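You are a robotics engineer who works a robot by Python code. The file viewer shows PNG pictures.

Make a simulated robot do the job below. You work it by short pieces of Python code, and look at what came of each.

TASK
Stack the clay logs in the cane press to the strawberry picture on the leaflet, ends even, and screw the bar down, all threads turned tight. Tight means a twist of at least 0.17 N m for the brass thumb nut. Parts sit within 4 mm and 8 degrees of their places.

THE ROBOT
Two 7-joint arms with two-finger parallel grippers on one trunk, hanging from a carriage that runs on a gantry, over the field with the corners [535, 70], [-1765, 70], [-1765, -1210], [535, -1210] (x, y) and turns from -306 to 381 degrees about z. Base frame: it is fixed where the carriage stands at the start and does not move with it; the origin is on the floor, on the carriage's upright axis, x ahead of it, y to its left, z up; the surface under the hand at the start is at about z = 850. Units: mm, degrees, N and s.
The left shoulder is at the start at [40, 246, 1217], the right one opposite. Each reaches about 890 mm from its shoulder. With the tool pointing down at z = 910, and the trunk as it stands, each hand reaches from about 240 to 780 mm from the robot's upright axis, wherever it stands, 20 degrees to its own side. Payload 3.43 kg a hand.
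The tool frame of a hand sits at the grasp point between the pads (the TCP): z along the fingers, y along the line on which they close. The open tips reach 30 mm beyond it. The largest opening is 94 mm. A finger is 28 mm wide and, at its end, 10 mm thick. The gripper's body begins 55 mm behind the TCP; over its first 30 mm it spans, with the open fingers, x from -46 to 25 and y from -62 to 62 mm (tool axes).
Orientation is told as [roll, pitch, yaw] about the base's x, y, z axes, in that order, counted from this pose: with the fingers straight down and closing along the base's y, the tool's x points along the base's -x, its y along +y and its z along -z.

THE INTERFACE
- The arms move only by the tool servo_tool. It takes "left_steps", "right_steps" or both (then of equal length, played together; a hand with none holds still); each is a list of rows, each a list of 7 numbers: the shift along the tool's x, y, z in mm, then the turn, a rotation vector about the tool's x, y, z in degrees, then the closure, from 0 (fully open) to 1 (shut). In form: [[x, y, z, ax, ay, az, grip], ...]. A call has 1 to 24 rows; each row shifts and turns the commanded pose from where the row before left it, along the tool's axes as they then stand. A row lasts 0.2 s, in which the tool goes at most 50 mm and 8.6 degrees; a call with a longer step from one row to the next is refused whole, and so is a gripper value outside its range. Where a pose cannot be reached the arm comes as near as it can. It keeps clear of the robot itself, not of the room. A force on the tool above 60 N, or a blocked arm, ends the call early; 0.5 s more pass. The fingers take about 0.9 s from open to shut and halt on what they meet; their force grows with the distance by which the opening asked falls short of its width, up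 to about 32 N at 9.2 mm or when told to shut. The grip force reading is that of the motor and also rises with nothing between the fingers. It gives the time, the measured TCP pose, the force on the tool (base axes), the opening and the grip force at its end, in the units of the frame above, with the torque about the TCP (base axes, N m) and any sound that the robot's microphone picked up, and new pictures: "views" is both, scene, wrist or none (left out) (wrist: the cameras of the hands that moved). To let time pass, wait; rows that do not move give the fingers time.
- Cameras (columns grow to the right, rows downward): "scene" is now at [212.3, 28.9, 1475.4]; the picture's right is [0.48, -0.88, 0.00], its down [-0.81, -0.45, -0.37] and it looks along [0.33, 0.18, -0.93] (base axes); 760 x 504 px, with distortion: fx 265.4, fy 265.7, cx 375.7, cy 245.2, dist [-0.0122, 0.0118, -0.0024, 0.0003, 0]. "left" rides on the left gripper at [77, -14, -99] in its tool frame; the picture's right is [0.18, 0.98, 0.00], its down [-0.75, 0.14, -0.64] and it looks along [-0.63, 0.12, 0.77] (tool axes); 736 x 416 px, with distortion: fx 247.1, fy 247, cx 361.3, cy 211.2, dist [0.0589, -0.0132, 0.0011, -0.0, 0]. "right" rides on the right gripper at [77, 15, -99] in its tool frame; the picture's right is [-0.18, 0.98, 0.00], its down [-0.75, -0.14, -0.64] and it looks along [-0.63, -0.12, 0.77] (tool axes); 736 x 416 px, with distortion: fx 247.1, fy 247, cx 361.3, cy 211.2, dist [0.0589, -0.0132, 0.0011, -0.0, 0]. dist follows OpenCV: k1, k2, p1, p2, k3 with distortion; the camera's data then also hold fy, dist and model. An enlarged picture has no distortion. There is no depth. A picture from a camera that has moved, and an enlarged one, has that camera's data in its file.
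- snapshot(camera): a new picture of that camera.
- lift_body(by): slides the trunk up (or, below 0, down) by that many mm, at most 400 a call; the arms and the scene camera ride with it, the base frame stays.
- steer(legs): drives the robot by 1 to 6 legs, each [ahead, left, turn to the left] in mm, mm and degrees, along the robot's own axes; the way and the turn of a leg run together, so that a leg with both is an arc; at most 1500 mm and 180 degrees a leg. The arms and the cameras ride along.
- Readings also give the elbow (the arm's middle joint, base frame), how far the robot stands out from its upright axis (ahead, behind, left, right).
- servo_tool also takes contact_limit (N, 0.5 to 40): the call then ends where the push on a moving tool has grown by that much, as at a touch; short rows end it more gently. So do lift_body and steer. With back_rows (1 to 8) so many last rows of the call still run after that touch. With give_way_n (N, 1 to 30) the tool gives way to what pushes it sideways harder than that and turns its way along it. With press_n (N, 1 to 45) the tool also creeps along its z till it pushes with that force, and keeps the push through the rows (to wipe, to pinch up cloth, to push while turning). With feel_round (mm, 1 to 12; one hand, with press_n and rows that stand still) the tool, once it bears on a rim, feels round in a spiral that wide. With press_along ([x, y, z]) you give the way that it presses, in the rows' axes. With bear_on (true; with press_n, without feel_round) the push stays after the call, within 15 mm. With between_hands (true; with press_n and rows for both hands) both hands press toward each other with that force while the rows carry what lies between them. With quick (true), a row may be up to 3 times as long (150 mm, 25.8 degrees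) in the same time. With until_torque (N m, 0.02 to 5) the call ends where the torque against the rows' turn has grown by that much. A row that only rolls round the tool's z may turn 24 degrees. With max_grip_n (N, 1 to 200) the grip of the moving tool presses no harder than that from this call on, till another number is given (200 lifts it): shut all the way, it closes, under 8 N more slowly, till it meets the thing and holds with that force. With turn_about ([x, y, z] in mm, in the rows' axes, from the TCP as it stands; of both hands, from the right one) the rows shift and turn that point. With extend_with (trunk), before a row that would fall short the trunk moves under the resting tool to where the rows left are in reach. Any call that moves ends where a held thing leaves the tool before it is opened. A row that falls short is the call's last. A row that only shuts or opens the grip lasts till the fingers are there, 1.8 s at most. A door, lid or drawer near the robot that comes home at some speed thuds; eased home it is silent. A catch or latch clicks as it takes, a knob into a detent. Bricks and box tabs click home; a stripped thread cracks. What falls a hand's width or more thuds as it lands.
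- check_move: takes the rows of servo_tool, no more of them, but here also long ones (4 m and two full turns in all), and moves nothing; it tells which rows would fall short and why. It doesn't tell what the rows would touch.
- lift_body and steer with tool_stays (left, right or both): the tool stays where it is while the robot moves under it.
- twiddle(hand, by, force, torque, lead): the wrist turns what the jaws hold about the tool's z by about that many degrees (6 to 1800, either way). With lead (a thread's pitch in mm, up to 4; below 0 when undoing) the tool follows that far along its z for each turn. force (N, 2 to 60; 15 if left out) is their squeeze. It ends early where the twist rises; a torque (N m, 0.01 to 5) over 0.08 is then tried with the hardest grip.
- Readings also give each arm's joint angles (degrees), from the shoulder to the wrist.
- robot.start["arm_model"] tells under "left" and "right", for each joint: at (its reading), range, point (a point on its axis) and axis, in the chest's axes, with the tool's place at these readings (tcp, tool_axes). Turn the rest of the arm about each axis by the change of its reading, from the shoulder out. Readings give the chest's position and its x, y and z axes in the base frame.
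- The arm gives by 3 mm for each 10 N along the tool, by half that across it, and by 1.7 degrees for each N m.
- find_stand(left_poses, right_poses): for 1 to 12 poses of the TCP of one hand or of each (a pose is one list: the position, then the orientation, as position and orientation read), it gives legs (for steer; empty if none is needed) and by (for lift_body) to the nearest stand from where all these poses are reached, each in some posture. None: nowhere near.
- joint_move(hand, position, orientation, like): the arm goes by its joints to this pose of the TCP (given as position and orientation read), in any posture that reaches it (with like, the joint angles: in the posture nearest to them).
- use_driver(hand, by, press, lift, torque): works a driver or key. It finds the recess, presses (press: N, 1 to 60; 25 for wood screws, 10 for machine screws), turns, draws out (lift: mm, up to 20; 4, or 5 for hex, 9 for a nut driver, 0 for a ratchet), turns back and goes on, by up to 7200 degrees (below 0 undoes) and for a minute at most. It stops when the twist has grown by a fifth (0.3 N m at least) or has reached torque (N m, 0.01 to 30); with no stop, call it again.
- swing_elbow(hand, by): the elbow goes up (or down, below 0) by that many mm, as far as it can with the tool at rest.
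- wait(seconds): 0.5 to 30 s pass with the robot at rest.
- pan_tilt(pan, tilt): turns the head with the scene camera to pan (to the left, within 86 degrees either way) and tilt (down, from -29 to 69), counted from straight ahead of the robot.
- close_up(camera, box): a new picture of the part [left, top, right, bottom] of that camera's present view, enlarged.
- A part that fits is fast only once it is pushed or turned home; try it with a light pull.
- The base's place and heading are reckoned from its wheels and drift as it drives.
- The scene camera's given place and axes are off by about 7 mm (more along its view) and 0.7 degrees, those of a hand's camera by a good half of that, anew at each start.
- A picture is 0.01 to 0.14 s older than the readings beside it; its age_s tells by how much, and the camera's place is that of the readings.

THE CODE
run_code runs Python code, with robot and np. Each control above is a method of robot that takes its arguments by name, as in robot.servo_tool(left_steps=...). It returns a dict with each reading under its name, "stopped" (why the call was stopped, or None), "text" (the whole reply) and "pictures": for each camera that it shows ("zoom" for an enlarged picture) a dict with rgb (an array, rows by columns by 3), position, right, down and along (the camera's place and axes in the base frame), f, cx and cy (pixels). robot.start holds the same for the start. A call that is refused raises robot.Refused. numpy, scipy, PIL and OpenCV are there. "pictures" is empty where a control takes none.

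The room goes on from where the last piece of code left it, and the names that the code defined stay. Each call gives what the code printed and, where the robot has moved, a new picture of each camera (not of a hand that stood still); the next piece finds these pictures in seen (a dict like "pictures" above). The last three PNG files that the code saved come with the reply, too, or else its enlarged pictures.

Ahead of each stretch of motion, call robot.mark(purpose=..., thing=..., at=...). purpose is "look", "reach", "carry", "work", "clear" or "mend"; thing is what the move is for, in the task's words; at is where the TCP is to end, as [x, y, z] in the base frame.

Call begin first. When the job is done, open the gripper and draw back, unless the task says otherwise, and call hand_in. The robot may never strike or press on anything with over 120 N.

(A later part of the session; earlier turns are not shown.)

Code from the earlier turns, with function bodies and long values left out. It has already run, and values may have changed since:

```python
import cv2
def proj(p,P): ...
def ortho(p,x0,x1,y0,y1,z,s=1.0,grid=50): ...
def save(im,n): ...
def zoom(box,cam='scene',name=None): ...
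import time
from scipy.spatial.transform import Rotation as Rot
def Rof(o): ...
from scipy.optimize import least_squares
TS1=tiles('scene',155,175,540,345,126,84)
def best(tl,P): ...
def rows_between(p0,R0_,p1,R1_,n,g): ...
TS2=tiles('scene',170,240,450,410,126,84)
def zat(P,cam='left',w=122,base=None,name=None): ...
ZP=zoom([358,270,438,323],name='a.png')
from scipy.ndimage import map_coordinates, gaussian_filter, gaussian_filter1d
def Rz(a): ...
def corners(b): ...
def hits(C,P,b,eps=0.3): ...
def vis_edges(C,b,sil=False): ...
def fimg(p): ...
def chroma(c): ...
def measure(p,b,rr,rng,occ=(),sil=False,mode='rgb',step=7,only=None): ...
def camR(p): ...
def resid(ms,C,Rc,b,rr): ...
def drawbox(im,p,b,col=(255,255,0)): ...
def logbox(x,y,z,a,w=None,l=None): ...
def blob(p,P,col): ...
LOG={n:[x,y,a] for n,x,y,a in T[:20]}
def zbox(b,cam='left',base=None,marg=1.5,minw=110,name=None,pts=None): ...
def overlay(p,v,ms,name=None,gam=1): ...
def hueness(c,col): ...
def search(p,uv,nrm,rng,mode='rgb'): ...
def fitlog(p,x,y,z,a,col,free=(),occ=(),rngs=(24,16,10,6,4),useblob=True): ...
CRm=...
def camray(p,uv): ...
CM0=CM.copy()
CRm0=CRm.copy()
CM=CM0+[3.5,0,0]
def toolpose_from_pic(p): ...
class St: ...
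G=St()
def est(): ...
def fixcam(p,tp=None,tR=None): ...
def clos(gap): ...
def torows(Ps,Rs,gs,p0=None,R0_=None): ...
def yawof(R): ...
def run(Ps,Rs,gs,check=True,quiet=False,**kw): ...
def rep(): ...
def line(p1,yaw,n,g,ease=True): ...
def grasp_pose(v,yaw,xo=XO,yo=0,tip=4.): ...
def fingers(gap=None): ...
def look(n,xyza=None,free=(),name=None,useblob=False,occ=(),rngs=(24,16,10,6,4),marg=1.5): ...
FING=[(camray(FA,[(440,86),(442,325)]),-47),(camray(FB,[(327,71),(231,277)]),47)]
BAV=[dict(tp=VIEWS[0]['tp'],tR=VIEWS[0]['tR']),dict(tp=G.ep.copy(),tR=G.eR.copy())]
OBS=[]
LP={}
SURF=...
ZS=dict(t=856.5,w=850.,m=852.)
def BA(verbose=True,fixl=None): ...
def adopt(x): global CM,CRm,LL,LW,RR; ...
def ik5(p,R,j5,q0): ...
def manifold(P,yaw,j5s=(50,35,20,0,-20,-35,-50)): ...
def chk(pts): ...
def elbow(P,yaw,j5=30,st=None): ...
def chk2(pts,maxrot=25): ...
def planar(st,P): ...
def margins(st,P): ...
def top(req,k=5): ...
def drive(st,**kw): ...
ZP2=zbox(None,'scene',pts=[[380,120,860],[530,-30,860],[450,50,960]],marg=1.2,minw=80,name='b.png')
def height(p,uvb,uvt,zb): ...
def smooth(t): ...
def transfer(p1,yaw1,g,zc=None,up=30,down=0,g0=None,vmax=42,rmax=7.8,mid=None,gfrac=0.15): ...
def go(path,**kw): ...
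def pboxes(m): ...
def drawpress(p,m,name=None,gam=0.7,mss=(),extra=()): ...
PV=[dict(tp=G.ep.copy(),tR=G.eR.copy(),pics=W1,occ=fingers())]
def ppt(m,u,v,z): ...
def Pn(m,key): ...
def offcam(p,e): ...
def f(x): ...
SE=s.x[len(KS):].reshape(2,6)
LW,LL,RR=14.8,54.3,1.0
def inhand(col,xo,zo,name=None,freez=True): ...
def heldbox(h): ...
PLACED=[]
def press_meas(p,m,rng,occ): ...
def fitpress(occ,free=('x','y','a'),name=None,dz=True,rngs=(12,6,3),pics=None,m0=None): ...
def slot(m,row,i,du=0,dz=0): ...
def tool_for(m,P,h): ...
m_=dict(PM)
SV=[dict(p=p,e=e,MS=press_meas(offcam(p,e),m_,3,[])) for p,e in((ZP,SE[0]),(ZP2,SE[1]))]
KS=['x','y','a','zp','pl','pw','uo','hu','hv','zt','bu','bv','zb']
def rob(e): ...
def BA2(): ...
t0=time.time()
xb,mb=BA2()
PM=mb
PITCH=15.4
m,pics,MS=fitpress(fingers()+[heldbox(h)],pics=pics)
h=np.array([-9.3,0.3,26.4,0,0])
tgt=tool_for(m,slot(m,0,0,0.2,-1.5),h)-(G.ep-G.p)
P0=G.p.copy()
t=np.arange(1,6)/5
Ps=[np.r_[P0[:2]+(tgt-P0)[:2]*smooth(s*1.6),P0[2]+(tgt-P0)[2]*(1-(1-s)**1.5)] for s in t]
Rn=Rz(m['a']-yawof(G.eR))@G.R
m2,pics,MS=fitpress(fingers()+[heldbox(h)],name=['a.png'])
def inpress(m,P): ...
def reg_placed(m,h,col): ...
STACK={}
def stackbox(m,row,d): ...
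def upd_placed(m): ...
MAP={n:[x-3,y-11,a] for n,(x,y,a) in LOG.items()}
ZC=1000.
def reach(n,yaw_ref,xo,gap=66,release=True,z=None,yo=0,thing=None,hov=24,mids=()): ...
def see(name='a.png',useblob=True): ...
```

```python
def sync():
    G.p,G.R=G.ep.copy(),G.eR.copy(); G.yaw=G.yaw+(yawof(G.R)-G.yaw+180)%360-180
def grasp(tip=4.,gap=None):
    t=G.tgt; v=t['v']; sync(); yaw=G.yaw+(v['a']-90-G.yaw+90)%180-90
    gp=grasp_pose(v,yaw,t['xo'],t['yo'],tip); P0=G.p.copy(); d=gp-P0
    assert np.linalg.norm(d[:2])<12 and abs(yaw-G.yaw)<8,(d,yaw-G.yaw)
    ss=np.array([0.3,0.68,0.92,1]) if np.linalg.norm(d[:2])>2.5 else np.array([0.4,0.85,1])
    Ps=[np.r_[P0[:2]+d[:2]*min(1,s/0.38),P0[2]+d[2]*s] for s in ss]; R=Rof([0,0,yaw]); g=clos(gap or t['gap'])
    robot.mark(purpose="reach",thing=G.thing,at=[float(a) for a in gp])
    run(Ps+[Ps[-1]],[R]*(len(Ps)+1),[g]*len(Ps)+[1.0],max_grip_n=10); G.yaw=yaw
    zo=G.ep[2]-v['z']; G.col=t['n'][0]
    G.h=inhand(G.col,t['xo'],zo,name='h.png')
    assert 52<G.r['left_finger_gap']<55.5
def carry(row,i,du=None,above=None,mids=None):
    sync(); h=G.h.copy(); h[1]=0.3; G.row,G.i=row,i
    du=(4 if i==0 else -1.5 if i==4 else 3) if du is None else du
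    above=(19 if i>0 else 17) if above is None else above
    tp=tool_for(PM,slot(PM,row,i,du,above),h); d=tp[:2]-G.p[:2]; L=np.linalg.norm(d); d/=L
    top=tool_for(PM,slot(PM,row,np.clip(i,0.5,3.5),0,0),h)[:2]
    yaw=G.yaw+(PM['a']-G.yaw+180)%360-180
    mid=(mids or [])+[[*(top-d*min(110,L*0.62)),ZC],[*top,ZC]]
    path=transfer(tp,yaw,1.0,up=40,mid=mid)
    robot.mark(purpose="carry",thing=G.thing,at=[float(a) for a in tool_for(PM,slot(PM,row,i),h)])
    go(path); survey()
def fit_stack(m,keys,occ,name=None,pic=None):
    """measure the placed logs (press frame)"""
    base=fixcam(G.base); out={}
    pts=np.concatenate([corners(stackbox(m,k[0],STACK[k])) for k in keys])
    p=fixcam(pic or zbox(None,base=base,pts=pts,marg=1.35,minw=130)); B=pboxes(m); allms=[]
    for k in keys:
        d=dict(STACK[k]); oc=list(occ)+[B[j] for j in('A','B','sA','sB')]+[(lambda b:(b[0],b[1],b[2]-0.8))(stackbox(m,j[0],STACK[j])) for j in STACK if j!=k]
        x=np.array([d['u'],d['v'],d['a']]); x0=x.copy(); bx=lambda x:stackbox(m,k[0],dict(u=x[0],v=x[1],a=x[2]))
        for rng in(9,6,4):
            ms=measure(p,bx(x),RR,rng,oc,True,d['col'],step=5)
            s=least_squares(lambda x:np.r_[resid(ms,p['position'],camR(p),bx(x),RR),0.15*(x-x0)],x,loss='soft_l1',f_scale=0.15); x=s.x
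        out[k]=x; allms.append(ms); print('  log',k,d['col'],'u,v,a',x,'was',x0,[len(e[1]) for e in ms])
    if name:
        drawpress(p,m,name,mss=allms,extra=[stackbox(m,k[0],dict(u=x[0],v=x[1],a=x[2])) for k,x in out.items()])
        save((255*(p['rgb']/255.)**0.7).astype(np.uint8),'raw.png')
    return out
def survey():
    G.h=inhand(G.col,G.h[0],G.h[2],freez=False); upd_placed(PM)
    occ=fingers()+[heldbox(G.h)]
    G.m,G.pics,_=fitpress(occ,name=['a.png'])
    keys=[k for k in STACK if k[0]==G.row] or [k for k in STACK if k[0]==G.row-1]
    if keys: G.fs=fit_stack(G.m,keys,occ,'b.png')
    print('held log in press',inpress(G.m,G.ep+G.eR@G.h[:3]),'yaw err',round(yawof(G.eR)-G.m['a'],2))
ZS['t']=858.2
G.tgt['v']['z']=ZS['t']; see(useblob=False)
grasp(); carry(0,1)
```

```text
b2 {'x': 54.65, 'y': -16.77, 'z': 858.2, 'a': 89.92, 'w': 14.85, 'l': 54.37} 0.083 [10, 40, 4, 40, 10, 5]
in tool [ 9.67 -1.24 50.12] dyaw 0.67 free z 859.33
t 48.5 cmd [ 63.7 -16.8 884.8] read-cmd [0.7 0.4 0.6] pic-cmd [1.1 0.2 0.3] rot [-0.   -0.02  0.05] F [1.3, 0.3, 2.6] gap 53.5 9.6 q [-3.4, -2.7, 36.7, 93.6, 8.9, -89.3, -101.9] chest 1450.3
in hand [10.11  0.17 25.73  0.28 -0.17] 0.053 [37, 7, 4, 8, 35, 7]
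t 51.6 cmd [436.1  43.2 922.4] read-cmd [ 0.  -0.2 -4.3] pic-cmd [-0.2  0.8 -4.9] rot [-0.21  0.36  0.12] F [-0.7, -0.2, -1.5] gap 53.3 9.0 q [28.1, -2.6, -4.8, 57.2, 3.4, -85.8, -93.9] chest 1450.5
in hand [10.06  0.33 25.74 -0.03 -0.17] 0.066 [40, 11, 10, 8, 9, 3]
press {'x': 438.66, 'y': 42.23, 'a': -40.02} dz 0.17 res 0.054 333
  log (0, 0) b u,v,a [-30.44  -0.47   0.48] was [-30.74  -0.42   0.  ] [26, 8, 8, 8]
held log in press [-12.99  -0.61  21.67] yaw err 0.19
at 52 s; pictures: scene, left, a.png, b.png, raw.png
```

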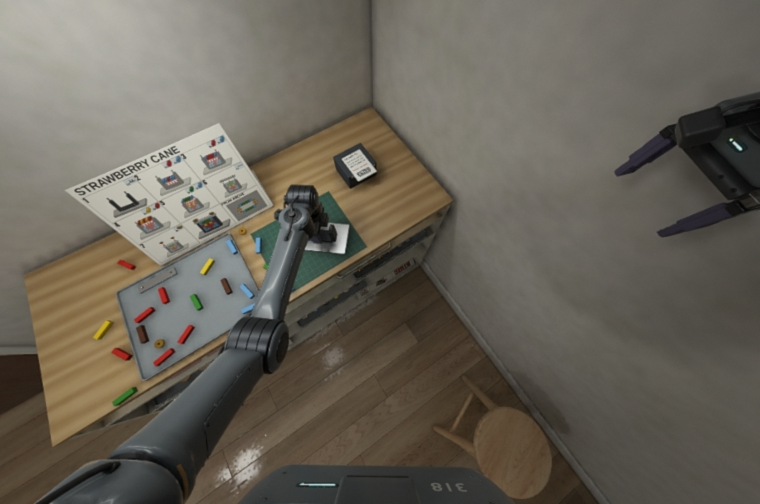

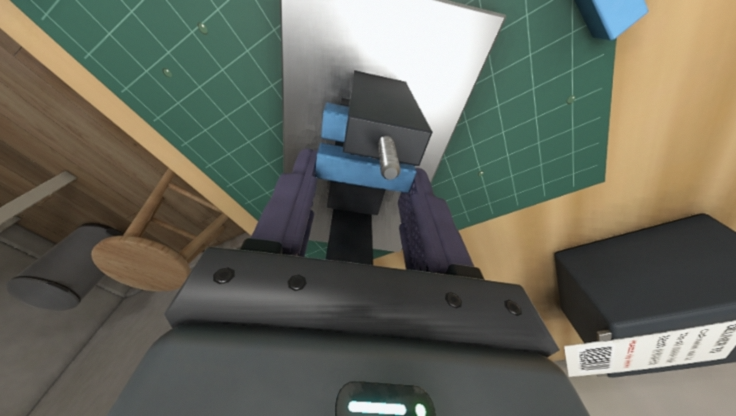

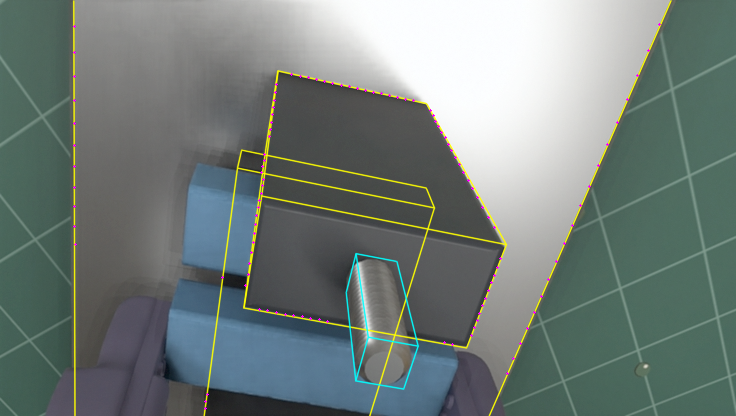

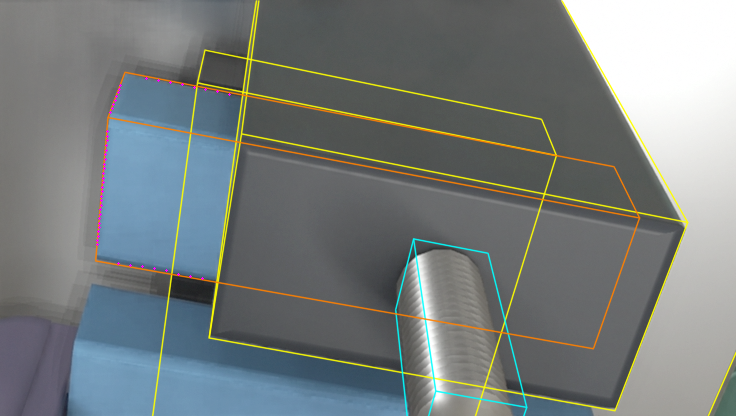

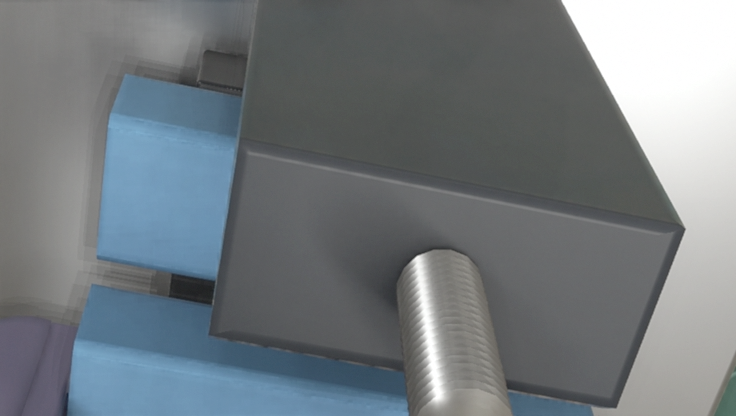

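```python
def skew(v): return np.array([[0,-v[2],v[1]],[v[2],0,-v[0]],[-v[1],v[0],0]])
def kf_reset(): G.C=np.diag([.6**2]*3+[np.radians(0.2)**2]*3)
def kf(dp,update=True):
    F=np.eye(6); F[:3,3:]=-skew(dp); G.C=F@G.C@F.T+np.diag([.15**2]*3+[np.radians(0.01)**2]*3)
    if not update: return
    y=np.r_[G.ep-G.p,Rot.from_matrix(G.eR@G.R.T).as_rotvec()]; Rm=np.diag([.6**2]*3+[np.radians(0.18)**2]*3)
    K=G.C@np.linalg.inv(G.C+Rm); d=K@y; G.C=(np.eye(6)-K)@G.C
    G.p=G.p+d[:3]; G.R=Rot.from_rotvec(d[3:]).as_matrix()@G.R
def run(Ps,Rs,gs,check=True,quiet=False,free=True,**kw):
    rows=torows(Ps,Rs,gs); p0=G.p.copy()
    if check:
        t=robot.check_move(left_steps=rows)['text']
        if 'short' in t: raise RuntimeError(t)
    rd=robot.servo_tool(left_steps=rows,**kw); G.r=rd; est()
    if rd['stopped']:
        import re
        print('STOPPED:',rd['stopped'][:90]); k=int(re.search(r'row (\d+)',rd['stopped']).group(1))-1
        a=np.array(Ps[k-1]) if k>0 else p0; b=np.array(Ps[k]); dv=b-a; L=np.linalg.norm(dv)
        if L>1e-6:
            dv/=L; G.p=a+dv*((G.ep-a)@dv); G.C[:3,:3]+=np.outer(dv,dv)*1.0
        else: G.p=b
        G.R=Rs[k]; G.g=gs[k]; G.stoprow=k
    else: G.p,G.R,G.g,G.stoprow=np.array(Ps[-1],float),Rs[-1],gs[-1],None
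    if not quiet: rep()
    kf(G.p-p0,free and not rd['stopped'] and np.linalg.norm(rd['left_ft_force'])<2.5)
    return rd
def rep():
    rd=G.r
    print('t',rd['clock'],'cmd',G.p.round(1),'est-cmd',(G.ep-G.p).round(1),'rot',np.degrees(Rot.from_matrix(G.eR@G.R.T).as_rotvec()).round(2),'F',rd['left_ft_force'],'gap',rd['left_finger_gap'],rd['left_finger_force'],'q',rd['left_joint angles'])
    for ln in rd['text'].split('\n'):
        if any(w in ln for w in('sound','heard','thud','click','crack','left the','slip')): print('!!',ln)
def sync(): G.yaw=G.yaw+(yawof(G.R)-G.yaw+180)%360-180
def grasp(tip=4.,gap=None):
    t=G.tgt; v=t['v']; sync(); ye=G.yaw+(yawof(G.eR)-G.yaw+180)%360-180; yaw=ye+(v['a']-90-ye+90)%180-90
    gp=grasp_pose(v,yaw,t['xo'],t['yo'],tip); P0=G.p.copy(); d=gp-G.ep
    assert np.linalg.norm(d[:2])<12 and abs(yaw-G.yaw)<8,(d,yaw-G.yaw)
    ss=np.array([0.3,0.68,0.92,1]) if np.linalg.norm(d[:2])>2.5 else np.array([0.4,0.85,1])
    Ps=[np.r_[P0[:2]+d[:2]*min(1,s/0.38),P0[2]+d[2]*s] for s in ss]; yaw=G.yaw+yaw-ye; R=Rof([0,0,yaw]); g=clos(gap or t['gap'])
    robot.mark(purpose="reach",thing=G.thing,at=[float(a) for a in gp])
    run(Ps+[Ps[-1]],[R]*(len(Ps)+1),[g]*len(Ps)+[1.0],max_grip_n=10,free=False); G.yaw=yaw
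    zo=G.ep[2]-v['z']; G.col=t['n'][0]
    G.h=inhand(G.col,t['xo'],zo,name='h.png')
    assert 52<G.r['left_finger_gap']<55.5
V0=-0.3
def place(u=None,extra=None,usefit=True):
    row,i,m,h=G.row,G.i,G.m,G.h.copy(); h[1]=0.3
    if usefit and hasattr(G,'fs'):
        for k,x in G.fs.items():
            if k in STACK: STACK[k].update(u=float(x[0]),v=float(x[1]),a=float(x[2]))
    lim=m['uo']-m['hu']-LW/2
    if u is None:
        u=(i-2)*PITCH
        if i>0:
            nb=STACK[(row,i-1)]; lo=nb['u']+LW+27*abs(np.radians(nb['a']))*0.5; u=max(u,lo+0.3)
            if i==4: u=(lo+lim)/2
    extra=(0 if i in(0,4) else 1.0) if extra is None else extra
    zf=m['zb']+LW/2+row*LW; cur=inpress(m,G.ep+G.eR@h[:3]); hnow=cur[2]+m['zb']-zf
    R=Rof([0,0,G.yaw+(m['a']-yawof(G.eR)+180)%360-180]); off=G.p-G.ep
    W=lambda du,dz:tool_for(m,ppt(m,u+du,V0,zf+dz),h)+off
    if i==4: Ps=[W(0,max(hnow-1.5,min(hnow,16.5))),W(0,10),W(0,4),W(0,0.5),W(0,-1.5)]
    else: Ps=[W(extra,min(hnow-3,15.5) if cur[0]>u+extra+0.3 or i==0 else max(hnow-3,min(hnow,16))),W(extra*0.8,9),W(0,3.5),W(0,0.5),W(0,-1.5)]
    print('target u',round(u,2),'from',cur,'room to post',round(lim-u,2))
    robot.mark(purpose="carry",thing=G.thing,at=[float(a) for a in W(0,0)])
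    run(Ps,[R]*len(Ps),[1.0]*len(Ps),contact_limit=3,free=False); sync()
    G.h=inhand(G.col,h[0],h[2],freez=False)
    G.m2,_,_=fitpress(fingers()+[heldbox(G.h)],m0=m,name=['a.png']); q=inpress(G.m2,G.ep+G.eR@np.r_[G.h[0],0.3,G.h[2]]); q[2]-=LW/2+row*LW
    print('log in press (z over seat)',q)
    ok=abs(q[2])<1.8 and abs(q[0]-u)<1.2
    if ok: STACK[(row,i)]=dict(u=float(q[0]),v=float(q[1]),a=0.,col=G.col); upd_placed(G.m2)
    return ok
G.p,G.R=G.ep.copy(),G.eR.copy(); kf_reset(); sync()
print(place())
```

```text
target u -15.17 from [-12.99  -0.65  21.67] room to post 47.12
STOPPED: stopped in row 5 (left hand): the force on the tool changed by as much as was asked; the c
t 53.2 cmd [434.4  45.1 904.4] est-cmd [0.2 1.1 0. ] rot [0.29 0.18 0.23] F [0.5, -0.3, 0.0] gap 53.3 8.6 q [28.6, -2.5, -4.4, 54.3, 2.9, -82.9, -93.8]
in hand [10.06  0.36 25.74  0.16 -0.2 ] 0.014 [30, 15, 1]
press {'x': 438.69, 'y': 42.01, 'a': -40.0} dz -0.13 res 0.047 308
log in press (z over seat) [-16.05   0.86   0.96]
True
at 53 s; pictures: scene, left, a.png
```

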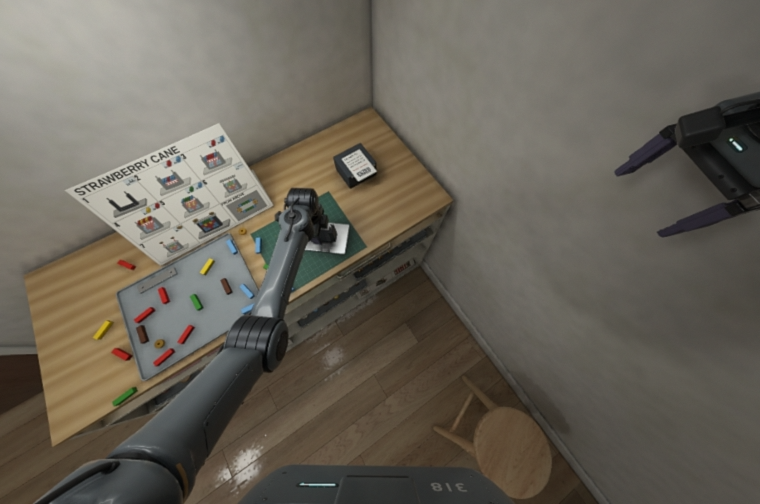

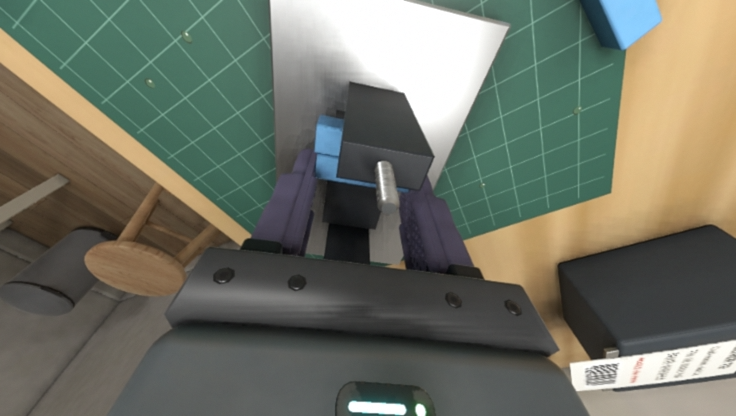

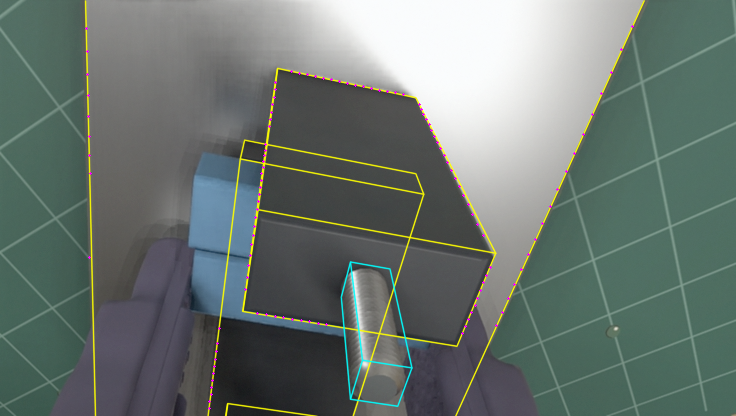

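```python
def release(u=None):
    row,i,m=G.row,G.i,G.m2; h=np.r_[G.h[0],0.3,G.h[2]]; q=inpress(m,G.ep+G.eR@h); q[2]-=LW/2+row*LW
    u=G.ut if u is None else u
    d=np.array([u-q[0],V0-q[1],-q[2]+0.1]); d[:2]=np.where(np.abs(d[:2])<0.3,0,d[:2]); assert np.abs(d).max()<3
    P=G.p+Rz(m['a'])@d; STACK[(row,i)].update(u=float(q[0]+d[0]),v=float(q[1]+d[1])); upd_placed(m)
    robot.mark(purpose="carry",thing=G.thing,at=[float(a) for a in P])
    run([P,P,P],[G.R]*3,[1.0,1.0,clos(62)],free=False)
def reach(n,yaw_ref,xo,gap=66,z=None,yo=0,thing=None,hov=24,mids=(),zc=None):
    x,y,a=MAP[n]; yaw=yaw_ref+(a-90-yaw_ref+90)%180-90; zc=zc or ZC
    v=dict(x=x,y=y,z=ZS[SURF[n]] if z is None else z,a=a); gp=grasp_pose(v,yaw,xo,yo); hp=gp+[0,0,hov]
    G.tgt=dict(n=n,xo=xo,yo=yo,gap=gap,v=v); sync()
    G.thing=thing or {'b':'blue','r':'red','y':'yellow','g':'green'}[n[0]]+' clay log'
    d=hp[:2]-G.p[:2]; L=np.linalg.norm(d); d/=L
    path=transfer(hp,yaw,clos(gap),up=zc-G.p[2],down=30,mid=[[*(G.p[:2]+d*min(95,L*0.6)),zc]]+list(mids),g0=G.g)
    robot.mark(purpose="reach",thing=G.thing,at=[float(t) for t in gp])
    go(path)
    return see()
G.ut=-15.6
release()
# the next log, measured from the earlier hand-camera views as well
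v=reach('r5',-42,9)
```

```text
t 54.3 cmd [434.   43.9 903.5] est-cmd [-0.5  1.2  0.4] rot [-0.02 -0.33  0.28] F [-0.7, 0.3, 0.1] gap 62.2 0.0 q [28.3, -2.7, -3.7, 54.8, 2.6, -83.0, -94.1]
t 58.2 cmd [-63.5 -21.8 908.8] est-cmd [-1.2 -1.  -1.1] rot [ 0.26 -0.31  0.02] F [0.0, -0.3, 1.1] gap 66.2 0.0 q [1.2, -0.3, 62.8, 92.2, -19.1, -92.6, -159.9]
r5 {'x': -64.21, 'y': -17.15, 'z': 858.2, 'a': 32.62, 'w': 14.85, 'l': 54.37} 0.095 [10, 40, 5, 40, 10, 5]
in tool [ 4.61  2.94 49.5 ] dyaw 2.6 free z 858.61
at 58 s; pictures: scene, left, a.png
```

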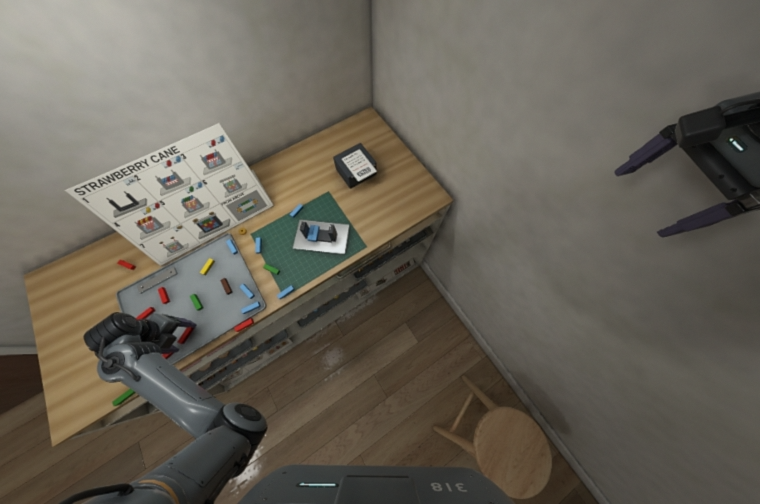

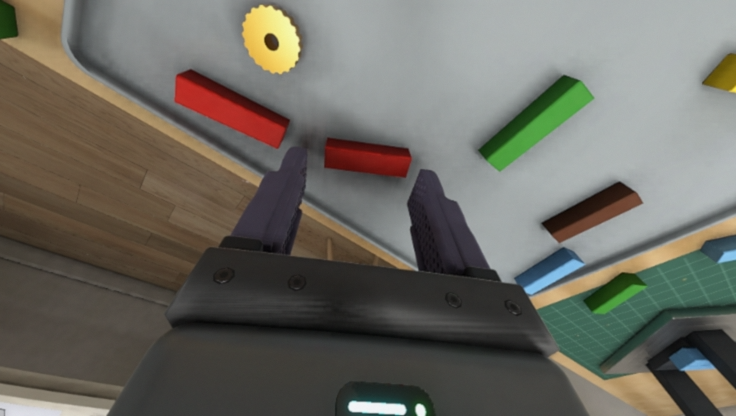

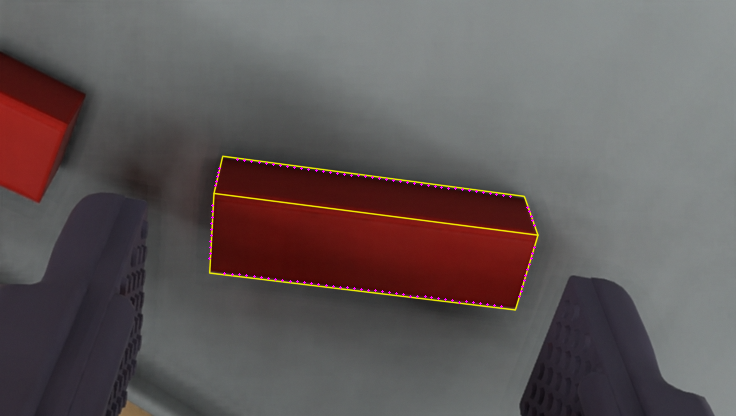

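```python
v6,_,_=look('r6',(*MAP['r6'][:2],ZS['t'],MAP['r6'][2]),useblob=True); MAP['r6']=[v6['x'],v6['y'],v6['a']]
def footprint(gp,yaw,gap):
    R=Rof([0,0,yaw]); return [np.array([gp+R@[sx*14,s*yy,0] for sx,yy in((1,gap/2),(1,gap/2+10),(-1,gap/2+10),(-1,gap/2))])[:,:2] for s in(-1,1)]
def topview(name,half=70,z=None,gap=None,cam=None):
    t=G.tgt; v=t['v']; yaw=G.yaw+(v['a']-90-G.yaw+90)%180-90; gp=grasp_pose(v,yaw,t['xo'],t['yo']); z=z or v['z']+4
    p=fixcam(zbox(None,base=fixcam(G.base),pts=[[v['x']+a*half*.8,v['y']+b*half*.8,z] for a in(-1,1) for b in(-1,1)],marg=1.0)); s=5
    im=ortho(p,v['x']-half,v['x']+half,v['y']-half,v['y']+half,z,s,10)
    for F in footprint(gp,yaw,gap or t['gap']):
        cv2.polylines(im,[np.round(np.c_[(F[:,0]-v['x']+half)*s,(v['y']+half-F[:,1])*s]).astype(np.int32)],True,(255,255,0),1,cv2.LINE_AA)
    save(im,name)
def polydist(A,B):
    def d(P,Q):
        return min(-cv2.pointPolygonTest(np.float32(Q),(float(p[0]),float(p[1])),True) for p in P)
    return min(d(A,B),d(B,A))
def logpoly(x,y,a): return np.array([[x,y]+Rz(a)[:2,:2]@[sx*LL/2,sy*LW/2] for sx,sy in((1,1),(1,-1),(-1,-1),(-1,1))])
DONE={'b1','b2'}
MAP['k1']=[-180,60,90]; MAP['k2']=[95,60,90]
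def room(gap=None):
    t=G.tgt; v=t['v']; yaw=G.yaw+(v['a']-90-G.yaw+90)%180-90; gp=grasp_pose(v,yaw,t['xo'],t['yo']); F=footprint(gp,yaw,gap or t['gap'])
    ds=sorted((round(min(polydist(f,logpoly(*MAP[n])) for f in F),1),n) for n in MAP if n not in DONE and n!=t['n'])
    A=np.vstack(F); print('room',ds[:2],'fingers x',A[:,0].min().round(1),A[:,0].max().round(1),'y',A[:,1].min().round(1),A[:,1].max().round(1))
room(); topview('a.png')
p=fixcam(zoom([30,0,330,170],'left')); save(ortho(p,-240,-60,-110,10,862,5,10),'b.png')
```

```text
r6 {'x': -140.21, 'y': -44.29, 'z': 858.2, 'a': 11.95, 'w': 14.85, 'l': 54.37} 0.058 [11, 40, 6, 40, 4, 3]
room [(10.8, 'r6'), (33.3, 'g2')] fingers x -103.1 -15.6 y -59.7 10.2
at 58 s; pictures: a.png, b.png
```

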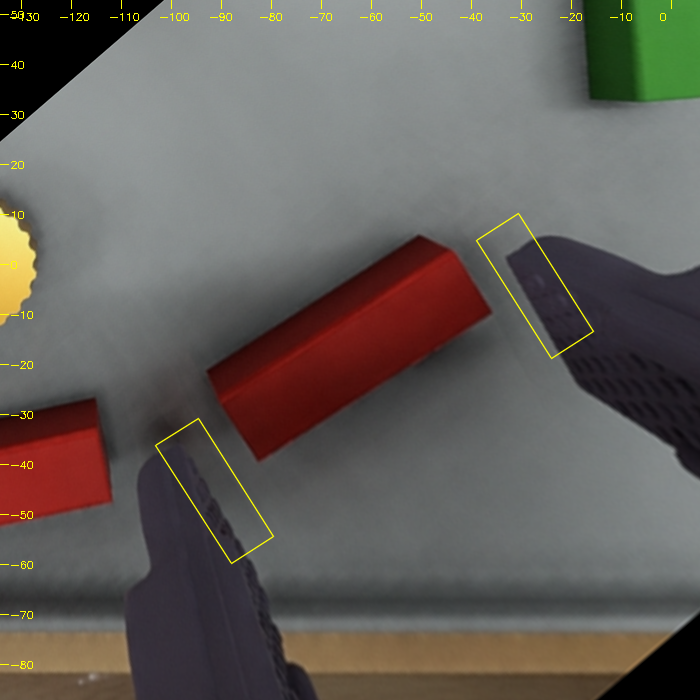

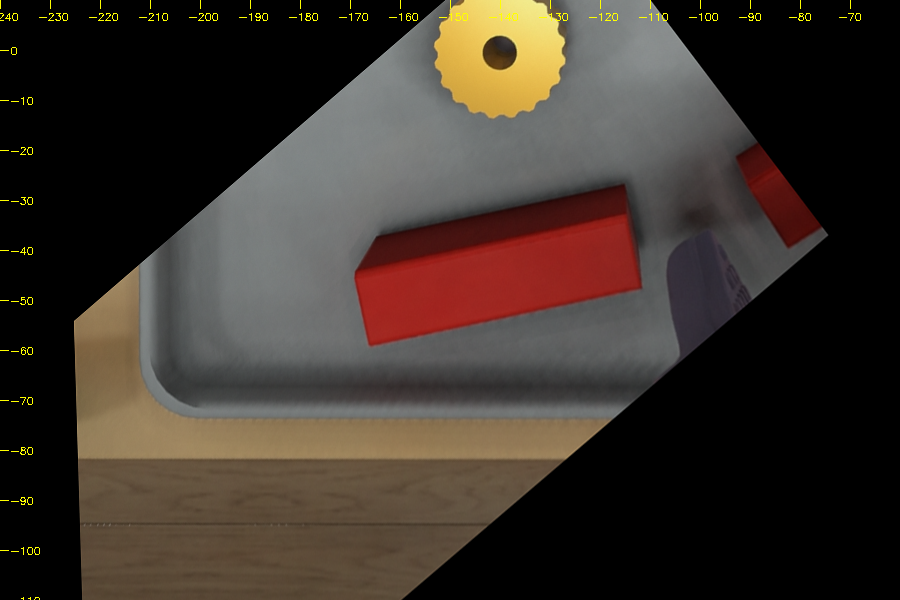

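```python
def place(u=None,extra=None,usefit=True):
    row,i,m,h=G.row,G.i,G.m,G.h.copy(); h[1]=0.3
    if usefit and hasattr(G,'fs'):
        for k,x in G.fs.items():
            if k in STACK: STACK[k].update(u=float(x[0]),v=float(x[1]),a=float(x[2]))
    lim=m['uo']-m['hu']-LW/2
    if u is None:
        u=(i-2)*PITCH
        if i>0:
            nb=STACK[(row,i-1)]; lo=nb['u']+LW+27*abs(np.radians(nb['a']))*0.5; u=max(u,lo+0.3)
            if i==4: u=(lo+lim)/2
    G.ut=u
    extra=(0 if i in(0,4) else 1.0) if extra is None else extra
    zf=m['zb']+LW/2+row*LW; cur=inpress(m,G.ep+G.eR@h[:3]); hnow=cur[2]+m['zb']-zf
    R=Rof([0,0,G.yaw+(m['a']-yawof(G.eR)+180)%360-180]); off=G.p-G.ep
    W=lambda du,dz:tool_for(m,ppt(m,u+du,V0,zf+dz),h)+off
    if i==4: Ps=[W(0,max(hnow-2,min(hnow,16.5))),W(0,10),W(0,4),W(0,0.7)]
    else: Ps=[W(extra,min(hnow-3,15.5) if cur[0]>u+extra+0.3 or i==0 else max(hnow-3,min(hnow,16))),W(extra*0.8,9),W(0.2*(i>0),3.5),W(0.2*(i>0),0.7)]
    print('target u',round(u,2),'from',cur,'room to post',round(lim-u,2))
    robot.mark(purpose="carry",thing=G.thing,at=[float(a) for a in W(0,0)])
    run(Ps,[R]*len(Ps),[1.0]*len(Ps),contact_limit=4); sync()
    G.h=inhand(G.col,h[0],h[2],freez=False)
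    G.m2,_,_=fitpress(fingers()+[heldbox(G.h)],m0=m,name=['a.png']); q=inpress(G.m2,G.ep+G.eR@np.r_[G.h[0],0.3,G.h[2]]); q[2]-=LW/2+row*LW
    print('log in press (z over seat)',q)
    ok=abs(q[2])<2.2 and abs(q[0]-u)<1.6
    if ok: STACK[(row,i)]=dict(u=float(q[0]),v=float(q[1]),a=0.,col=G.col); upd_placed(G.m2); DONE.add(G.tgt['n'])
    return ok
PM.update(x=438.6,y=42.0,a=-40.0)
grasp(); carry(0,2)
```

```text
t 60.6 cmd [-58.8 -24.5 884.7] est-cmd [0.6 0.3 0.7] rot [-0.15  0.07 -0.21] F [0.4, -0.3, 0.4] gap 53.7 9.1 q [-0.2, 0.2, 60.1, 89.0, -17.4, -89.2, -156.3]
in hand [ 9.    0.38 26.66 -0.88 -1.78] 0.112 [40, 15, 13, 8, 40, 8]
t 64.5 cmd [447.6  34.1 923.4] est-cmd [-0.  -1.   2.1] rot [ 0.13  0.18 -0.1 ] F [-0.2, -0.3, -1.0] gap 53.5 8.9 q [27.5, -2.5, -5.6, 59.4, -5.5, -87.0, -84.8]
in hand [ 9.04  0.34 26.66 -0.58 -0.91] 0.064 [40, 15, 15, 8, 40, 8]
press {'x': 438.28, 'y': 41.88, 'a': -39.9} dz -0.11 res 0.054 274
  log (0, 0) b u,v,a [-30.94  -0.51   0.2 ] was [-30.44  -0.47   0.48] [21, 4, 8]
  log (0, 1) b u,v,a [-15.57  -0.32  -0.06] was [-15.6  -0.3   0. ] [18, 40, 18]
held log in press [ 3.63 -0.46 28.69] yaw err -0.21
at 64 s; pictures: scene, left, a.png, b.png, raw.png
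```

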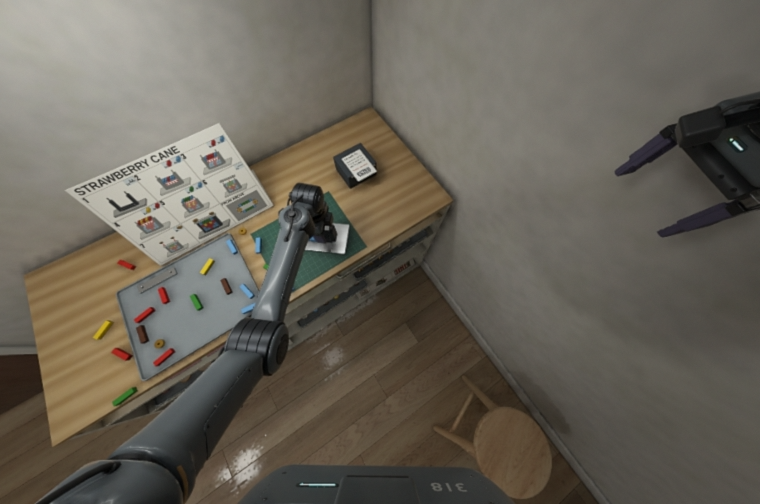

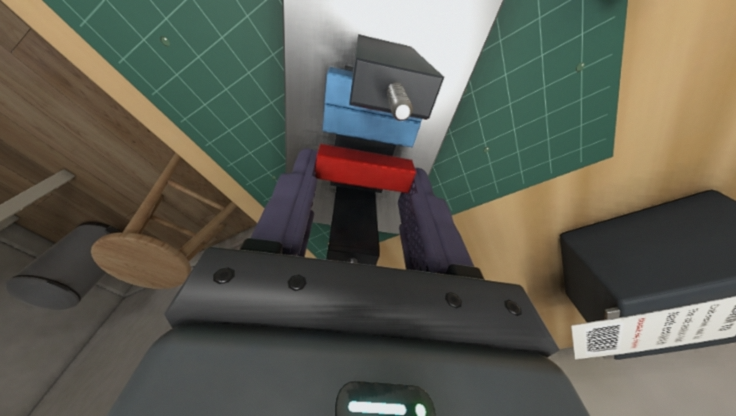

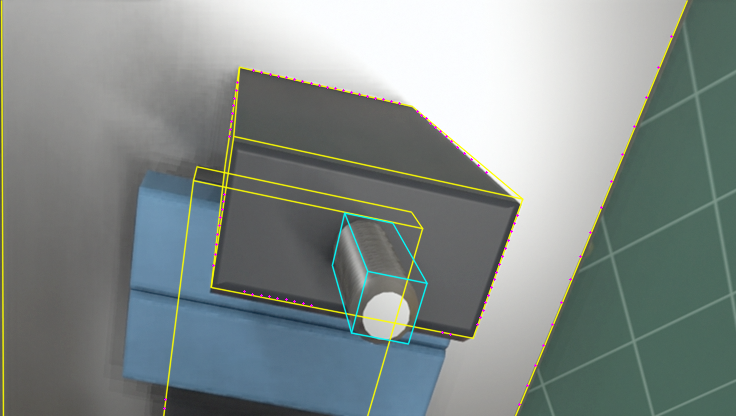

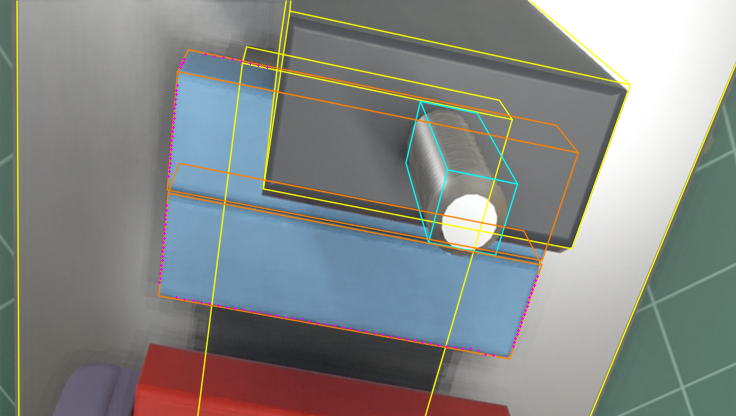

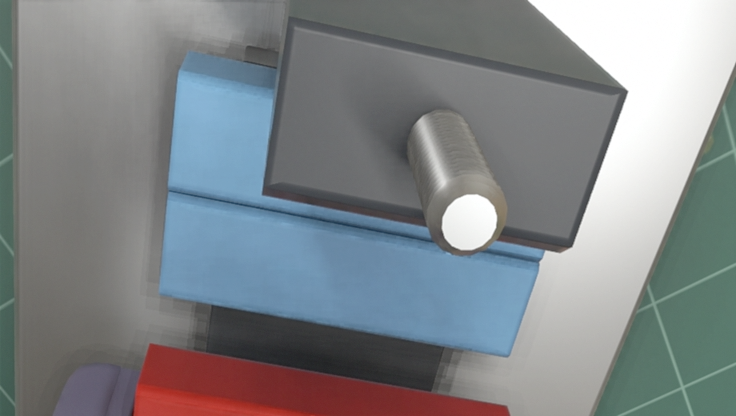

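```python
def keepview(): PV.append(dict(tp=G.ep.copy(),tR=G.eR.copy(),pics=G.pics,occ=fingers()+[heldbox(G.h)]+[b for b,_ in PLACED],m=dict(G.m)))
keepview()
if place():
    release(); v=reach('b3',-20,9); room(); topview('b.png')
```

```text
target u 0.0 from [ 3.63 -0.5  28.69] room to post 31.96
t 65.9 cmd [445.   35.9 904.2] est-cmd [ 0.2  0.7 -0.1] rot [0.04 0.14 0.12] F [0.2, -0.6, 1.2] gap 53.5 8.6 q [28.7, -2.2, -5.6, 54.2, -5.4, -83.1, -84.6]
in hand [ 9.1   0.36 26.66 -0.56 -0.71] 0.05 [40, 15, 15]
press {'x': 438.48, 'y': 41.64, 'a': -40.02} dz -0.12 res 0.062 301
log in press (z over seat) [-0.76  0.68 -0.02]
t 66.8 cmd [445.   35.  904.2] est-cmd [-0.2 -0.5 -2. ] rot [0.01 0.21 0.11] F [0.4, 0.3, -0.1] gap 62.0 0.0 q [28.4, -2.2, -5.8, 54.5, -5.4, -83.0, -84.4]
t 69.7 cmd [154.3   7.4 908.8] est-cmd [ 0.7  0.2 -0.3] rot [ 0.08 -0.08  0.06] F [0.2, 0.2, -0.1] gap 66.4 0.0 q [-0.1, 0.5, 22.4, 92.6, 11.3, -92.6, -76.5]
b3 {'x': 145.22, 'y': 6.1, 'z': 858.2, 'a': 103.56, 'w': 14.85, 'l': 54.37} 0.071 [10, 40, 4, 40, 10, 5]
in tool [ 9.85  0.79 50.26] dyaw 0.3 free z 858.61
room [(7.6, 'b4'), (27.9, 'k2')] fingers x 130.3 177.7 y -36.9 53.3
at 70 s; pictures: scene, left, a.png, b.png
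```

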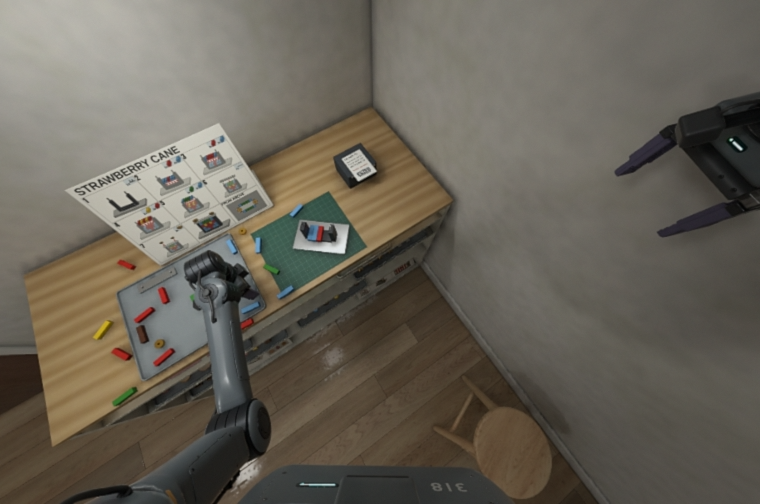

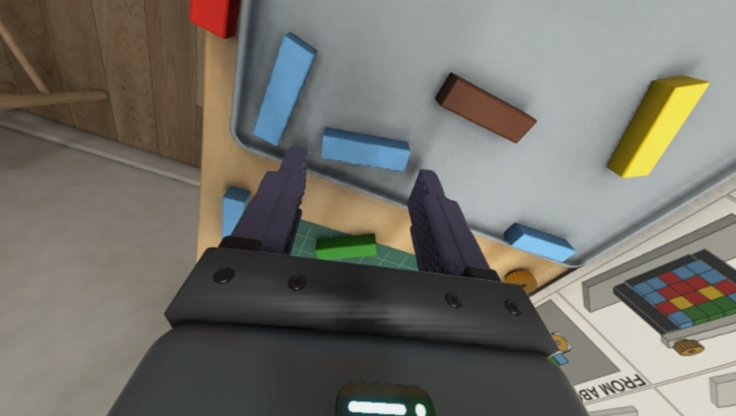

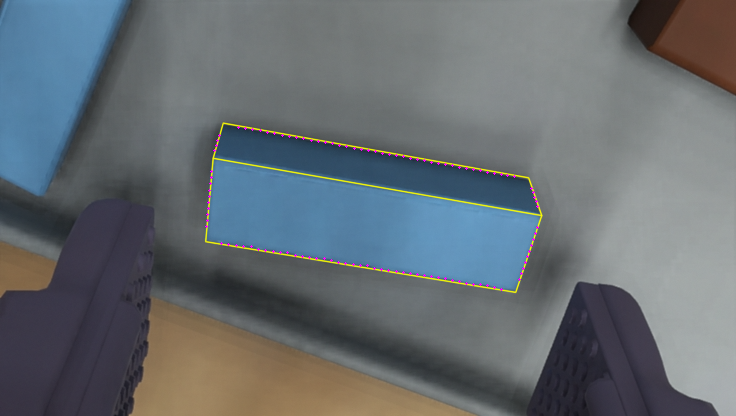

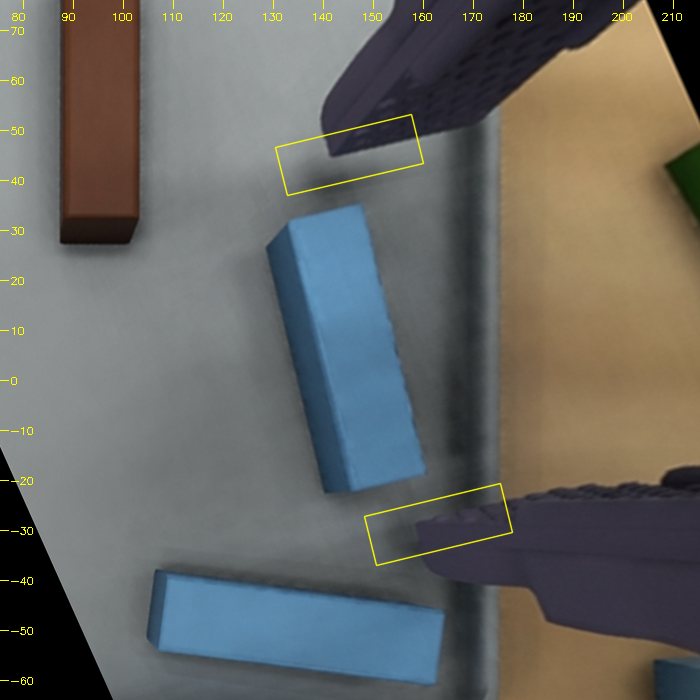

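```python
vb3=dict(G.tgt['v'])
v4,_,_=look('b4',(*MAP['b4'][:2],ZS['t'],MAP['b4'][2]),useblob=True); MAP['b4']=[v4['x'],v4['y'],v4['a']]
def local_scene(p,ref,col='b'):
    q=dict(p); v,ms,e=fitlog(q,ref['x'],ref['y'],ref['z'],ref['a'],col,rngs=(10,6,4,3)); q['position']=q['position']+[ref['x']-v['x'],ref['y']-v['y'],0]; print(v,e); return q
pS2=local_scene(offcam(best(TS2,[160,0,858]),SE[0]),vb3); pS1=local_scene(best(TS1,[160,0,858]),vb3)
pW=fixcam(zoom([210,20,430,220],'left'))
ims=[ortho(p,130,200,-95,40,860,5,10) for p in(pS2,pS1,pW)]
save(np.hstack(ims),'a.png')
for p in(pS2,pS1,pW):
    xs=np.arange(160,190,0.5); P=np.stack(np.broadcast_arrays(xs[None],np.linspace(-12,12,25)[:,None],860.),-1); uv=proj(p,P)
    c=np.stack([map_coordinates(p['rgb'][...,k].astype(float),[uv[...,1],uv[...,0]],order=1) for k in range(3)],-1).mean(0)
    d=np.gradient(c[:,0]-c[:,2]); print(p['position'],'outer edge x',xs[d.argmax()]); print(c[:,2].round().astype(int))
```

```text
b4 {'x': 134.03, 'y': -49.52, 'z': 858.2, 'a': 172.76, 'w': 14.85, 'l': 54.37} 0.264 [3, 31, 8, 35, 10, 2]
{'x': 142.2041818606263, 'y': 6.308257489123812, 'z': 858.2, 'a': 103.53125931747971, 'w': 14.854034520969035, 'l': 54.37443974660898} 0.08927121401188126
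{'x': 148.64410194645546, 'y': 15.502912384695996, 'z': 858.2, 'a': 103.24047051391486, 'w': 14.854034520969035, 'l': 54.37443974660898} 0.192117958694545
[ 333.38  -83.64 1705.55] outer edge x 179.0
[ 97 101 105 108 111 114 116 118 119 120 120 121 121 122 122 122 122 121 120 119 118 117 113 108 104 100  95  93 112 137 149 151 145 132 115  94  69  46  42
  54  56  57  60  66  70  76  82  88  93  98 102 104 106 107 108 110 110 111 111 111]
[ 179.88 -233.4  1484.8 ] outer edge x 177.5
[115 119 121 123 124 125 127 128 128 128 128 128 127 127 126 125 122 121 120 117 112 107 102  97  92  88  80  81 109 133 146 152 149 139 123  94  74  71  71
  72  75  78  82  86  91  94  97 101 103 103 104 105 106 105 105 105 106 106 106 106]
[  80.71  -26.04 1007.73] outer edge x 176.5
[ 91  89  89  88  88  87  85  83  81  78  72  67  61  57  53  51  51  51  51  50  48  48  50  54  59  64  73  83  93 100 103 102  94  83  78  74  73  73  73
  75  76  76  76  76  76  77  77  78  80  81  81  82  83  84  84  84  85  85  85  85]
at 70 s; pictures: a.png
```

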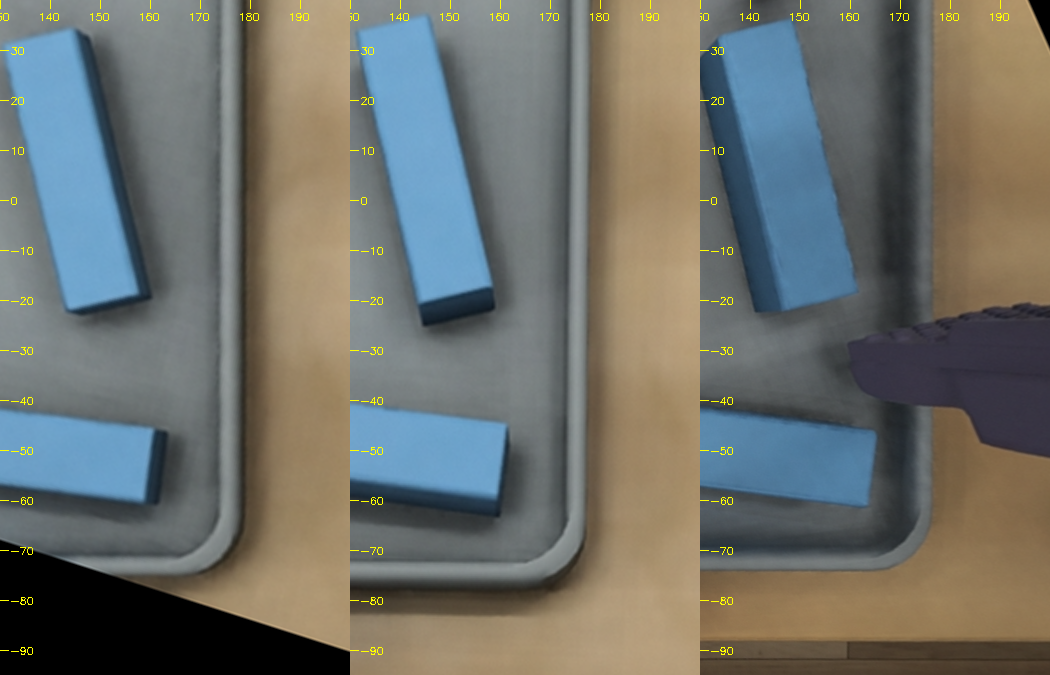

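```python
def grasp(tip=4.,gap=None,guard=None):
    t=G.tgt; v=t['v']; sync(); ye=G.yaw+(yawof(G.eR)-G.yaw+180)%360-180; yaw=ye+(v['a']-90-ye+90)%180-90
    gp=grasp_pose(v,yaw,t['xo'],t['yo'],tip); P0=G.p.copy(); d=gp-G.ep
    assert np.linalg.norm(d[:2])<12 and abs(yaw-G.yaw)<8,(d,yaw-G.yaw)
    ss=np.array([0.3,0.68,0.92,1]) if np.linalg.norm(d[:2])>2.5 else np.array([0.4,0.85,1])
    Ps=[np.r_[P0[:2]+d[:2]*min(1,s/0.38),P0[2]+d[2]*s] for s in ss]; yaw=G.yaw+yaw-ye; R=Rof([0,0,yaw]); g=clos(gap or t['gap'])
    robot.mark(purpose="reach",thing=G.thing,at=[float(a) for a in gp])
    if guard:
        rd=run(Ps,[R]*len(Ps),[g]*len(Ps),contact_limit=guard); G.yaw=yaw
        if rd['stopped']: return False
        run([G.p.copy()],[G.R],[1.0],max_grip_n=10,free=False)
    else: run(Ps+[Ps[-1]],[R]*(len(Ps)+1),[g]*len(Ps)+[1.0],max_grip_n=10,free=False)
    G.yaw=yaw; zo=G.ep[2]-v['z']; G.col=t['n'][0]
    G.h=inhand(G.col,t['xo'],zo,name='h.png')
    assert 51.5<G.r['left_finger_gap']<55.5
    return True
G.tgt['v']=vb3
if grasp(tip=9.6,guard=3): carry(0,3)
```

```text
STOPPED: stopped in row 3 (left hand): the force on the tool changed by as much as was asked; the c
t 71.1 cmd [153.5   8.1 894. ] est-cmd [0.2 1.6 0. ] rot [ 0.05 -0.11 -0.14] F [0.1, 0.4, 0.9] gap 66.4 0.1 q [0.4, 0.2, 23.2, 90.0, 10.7, -90.4, -76.8]
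at 71 s; pictures: scene, left
```

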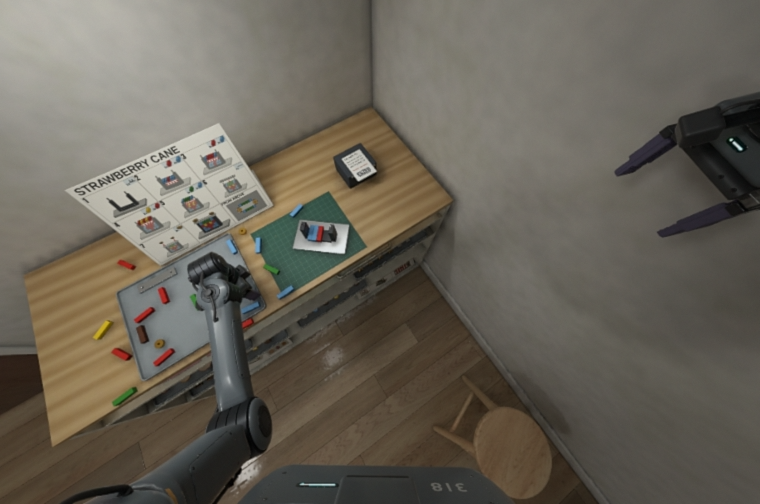

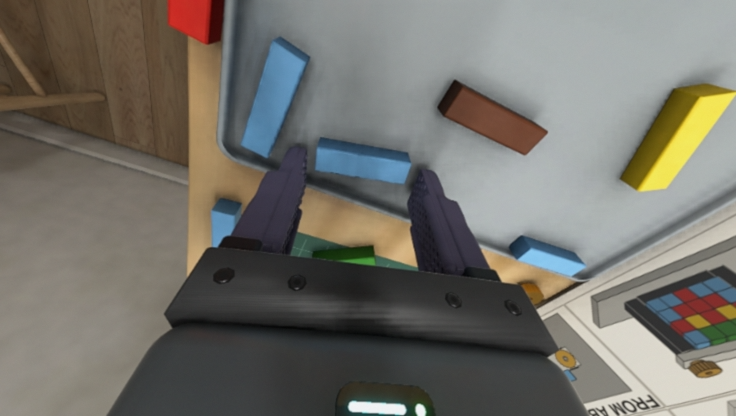

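```python
v_,_,_=look('b3',(vb3['x'],vb3['y'],ZS['t'],vb3['a']),free=('z',)); MAP['b3']=[v_['x'],v_['y'],v_['a']]
RIMZ=G.ep[2]-30; print('tips at',RIMZ)
v=reach('b6',-80,9,zc=935); room()
```

```text
b3 {'x': 145.1, 'y': 6.68, 'z': 858.61, 'a': 103.64, 'w': 14.85, 'l': 54.37} 0.037 [15, 40, 7, 40, 14, 8]
tips at 863.9960246700286
t 74.8 cmd [249.5 -77.  903.1] est-cmd [ 0.   0.4 -0.3] rot [-0.08  0.1   0.  ] F [0.1, 0.2, 0.3] gap 66.4 0.1 q [-6.8, -2.9, 14.5, 99.3, -30.3, -92.4, -127.7]
b6 {'x': 245.75, 'y': -67.06, 'z': 852.52, 'a': 3.76, 'w': 14.85, 'l': 54.37} 0.192 [10, 40, 4, 40, 10, 5]
in tool [ 9.74 -3.17 50.29] dyaw 0.76 free z 853.98
room [(42.7, 'b4'), (64.2, 'b3')] fingers x 202.5 290.2 y -92.8 -59.3
at 75 s; pictures: scene, left, a.png
```

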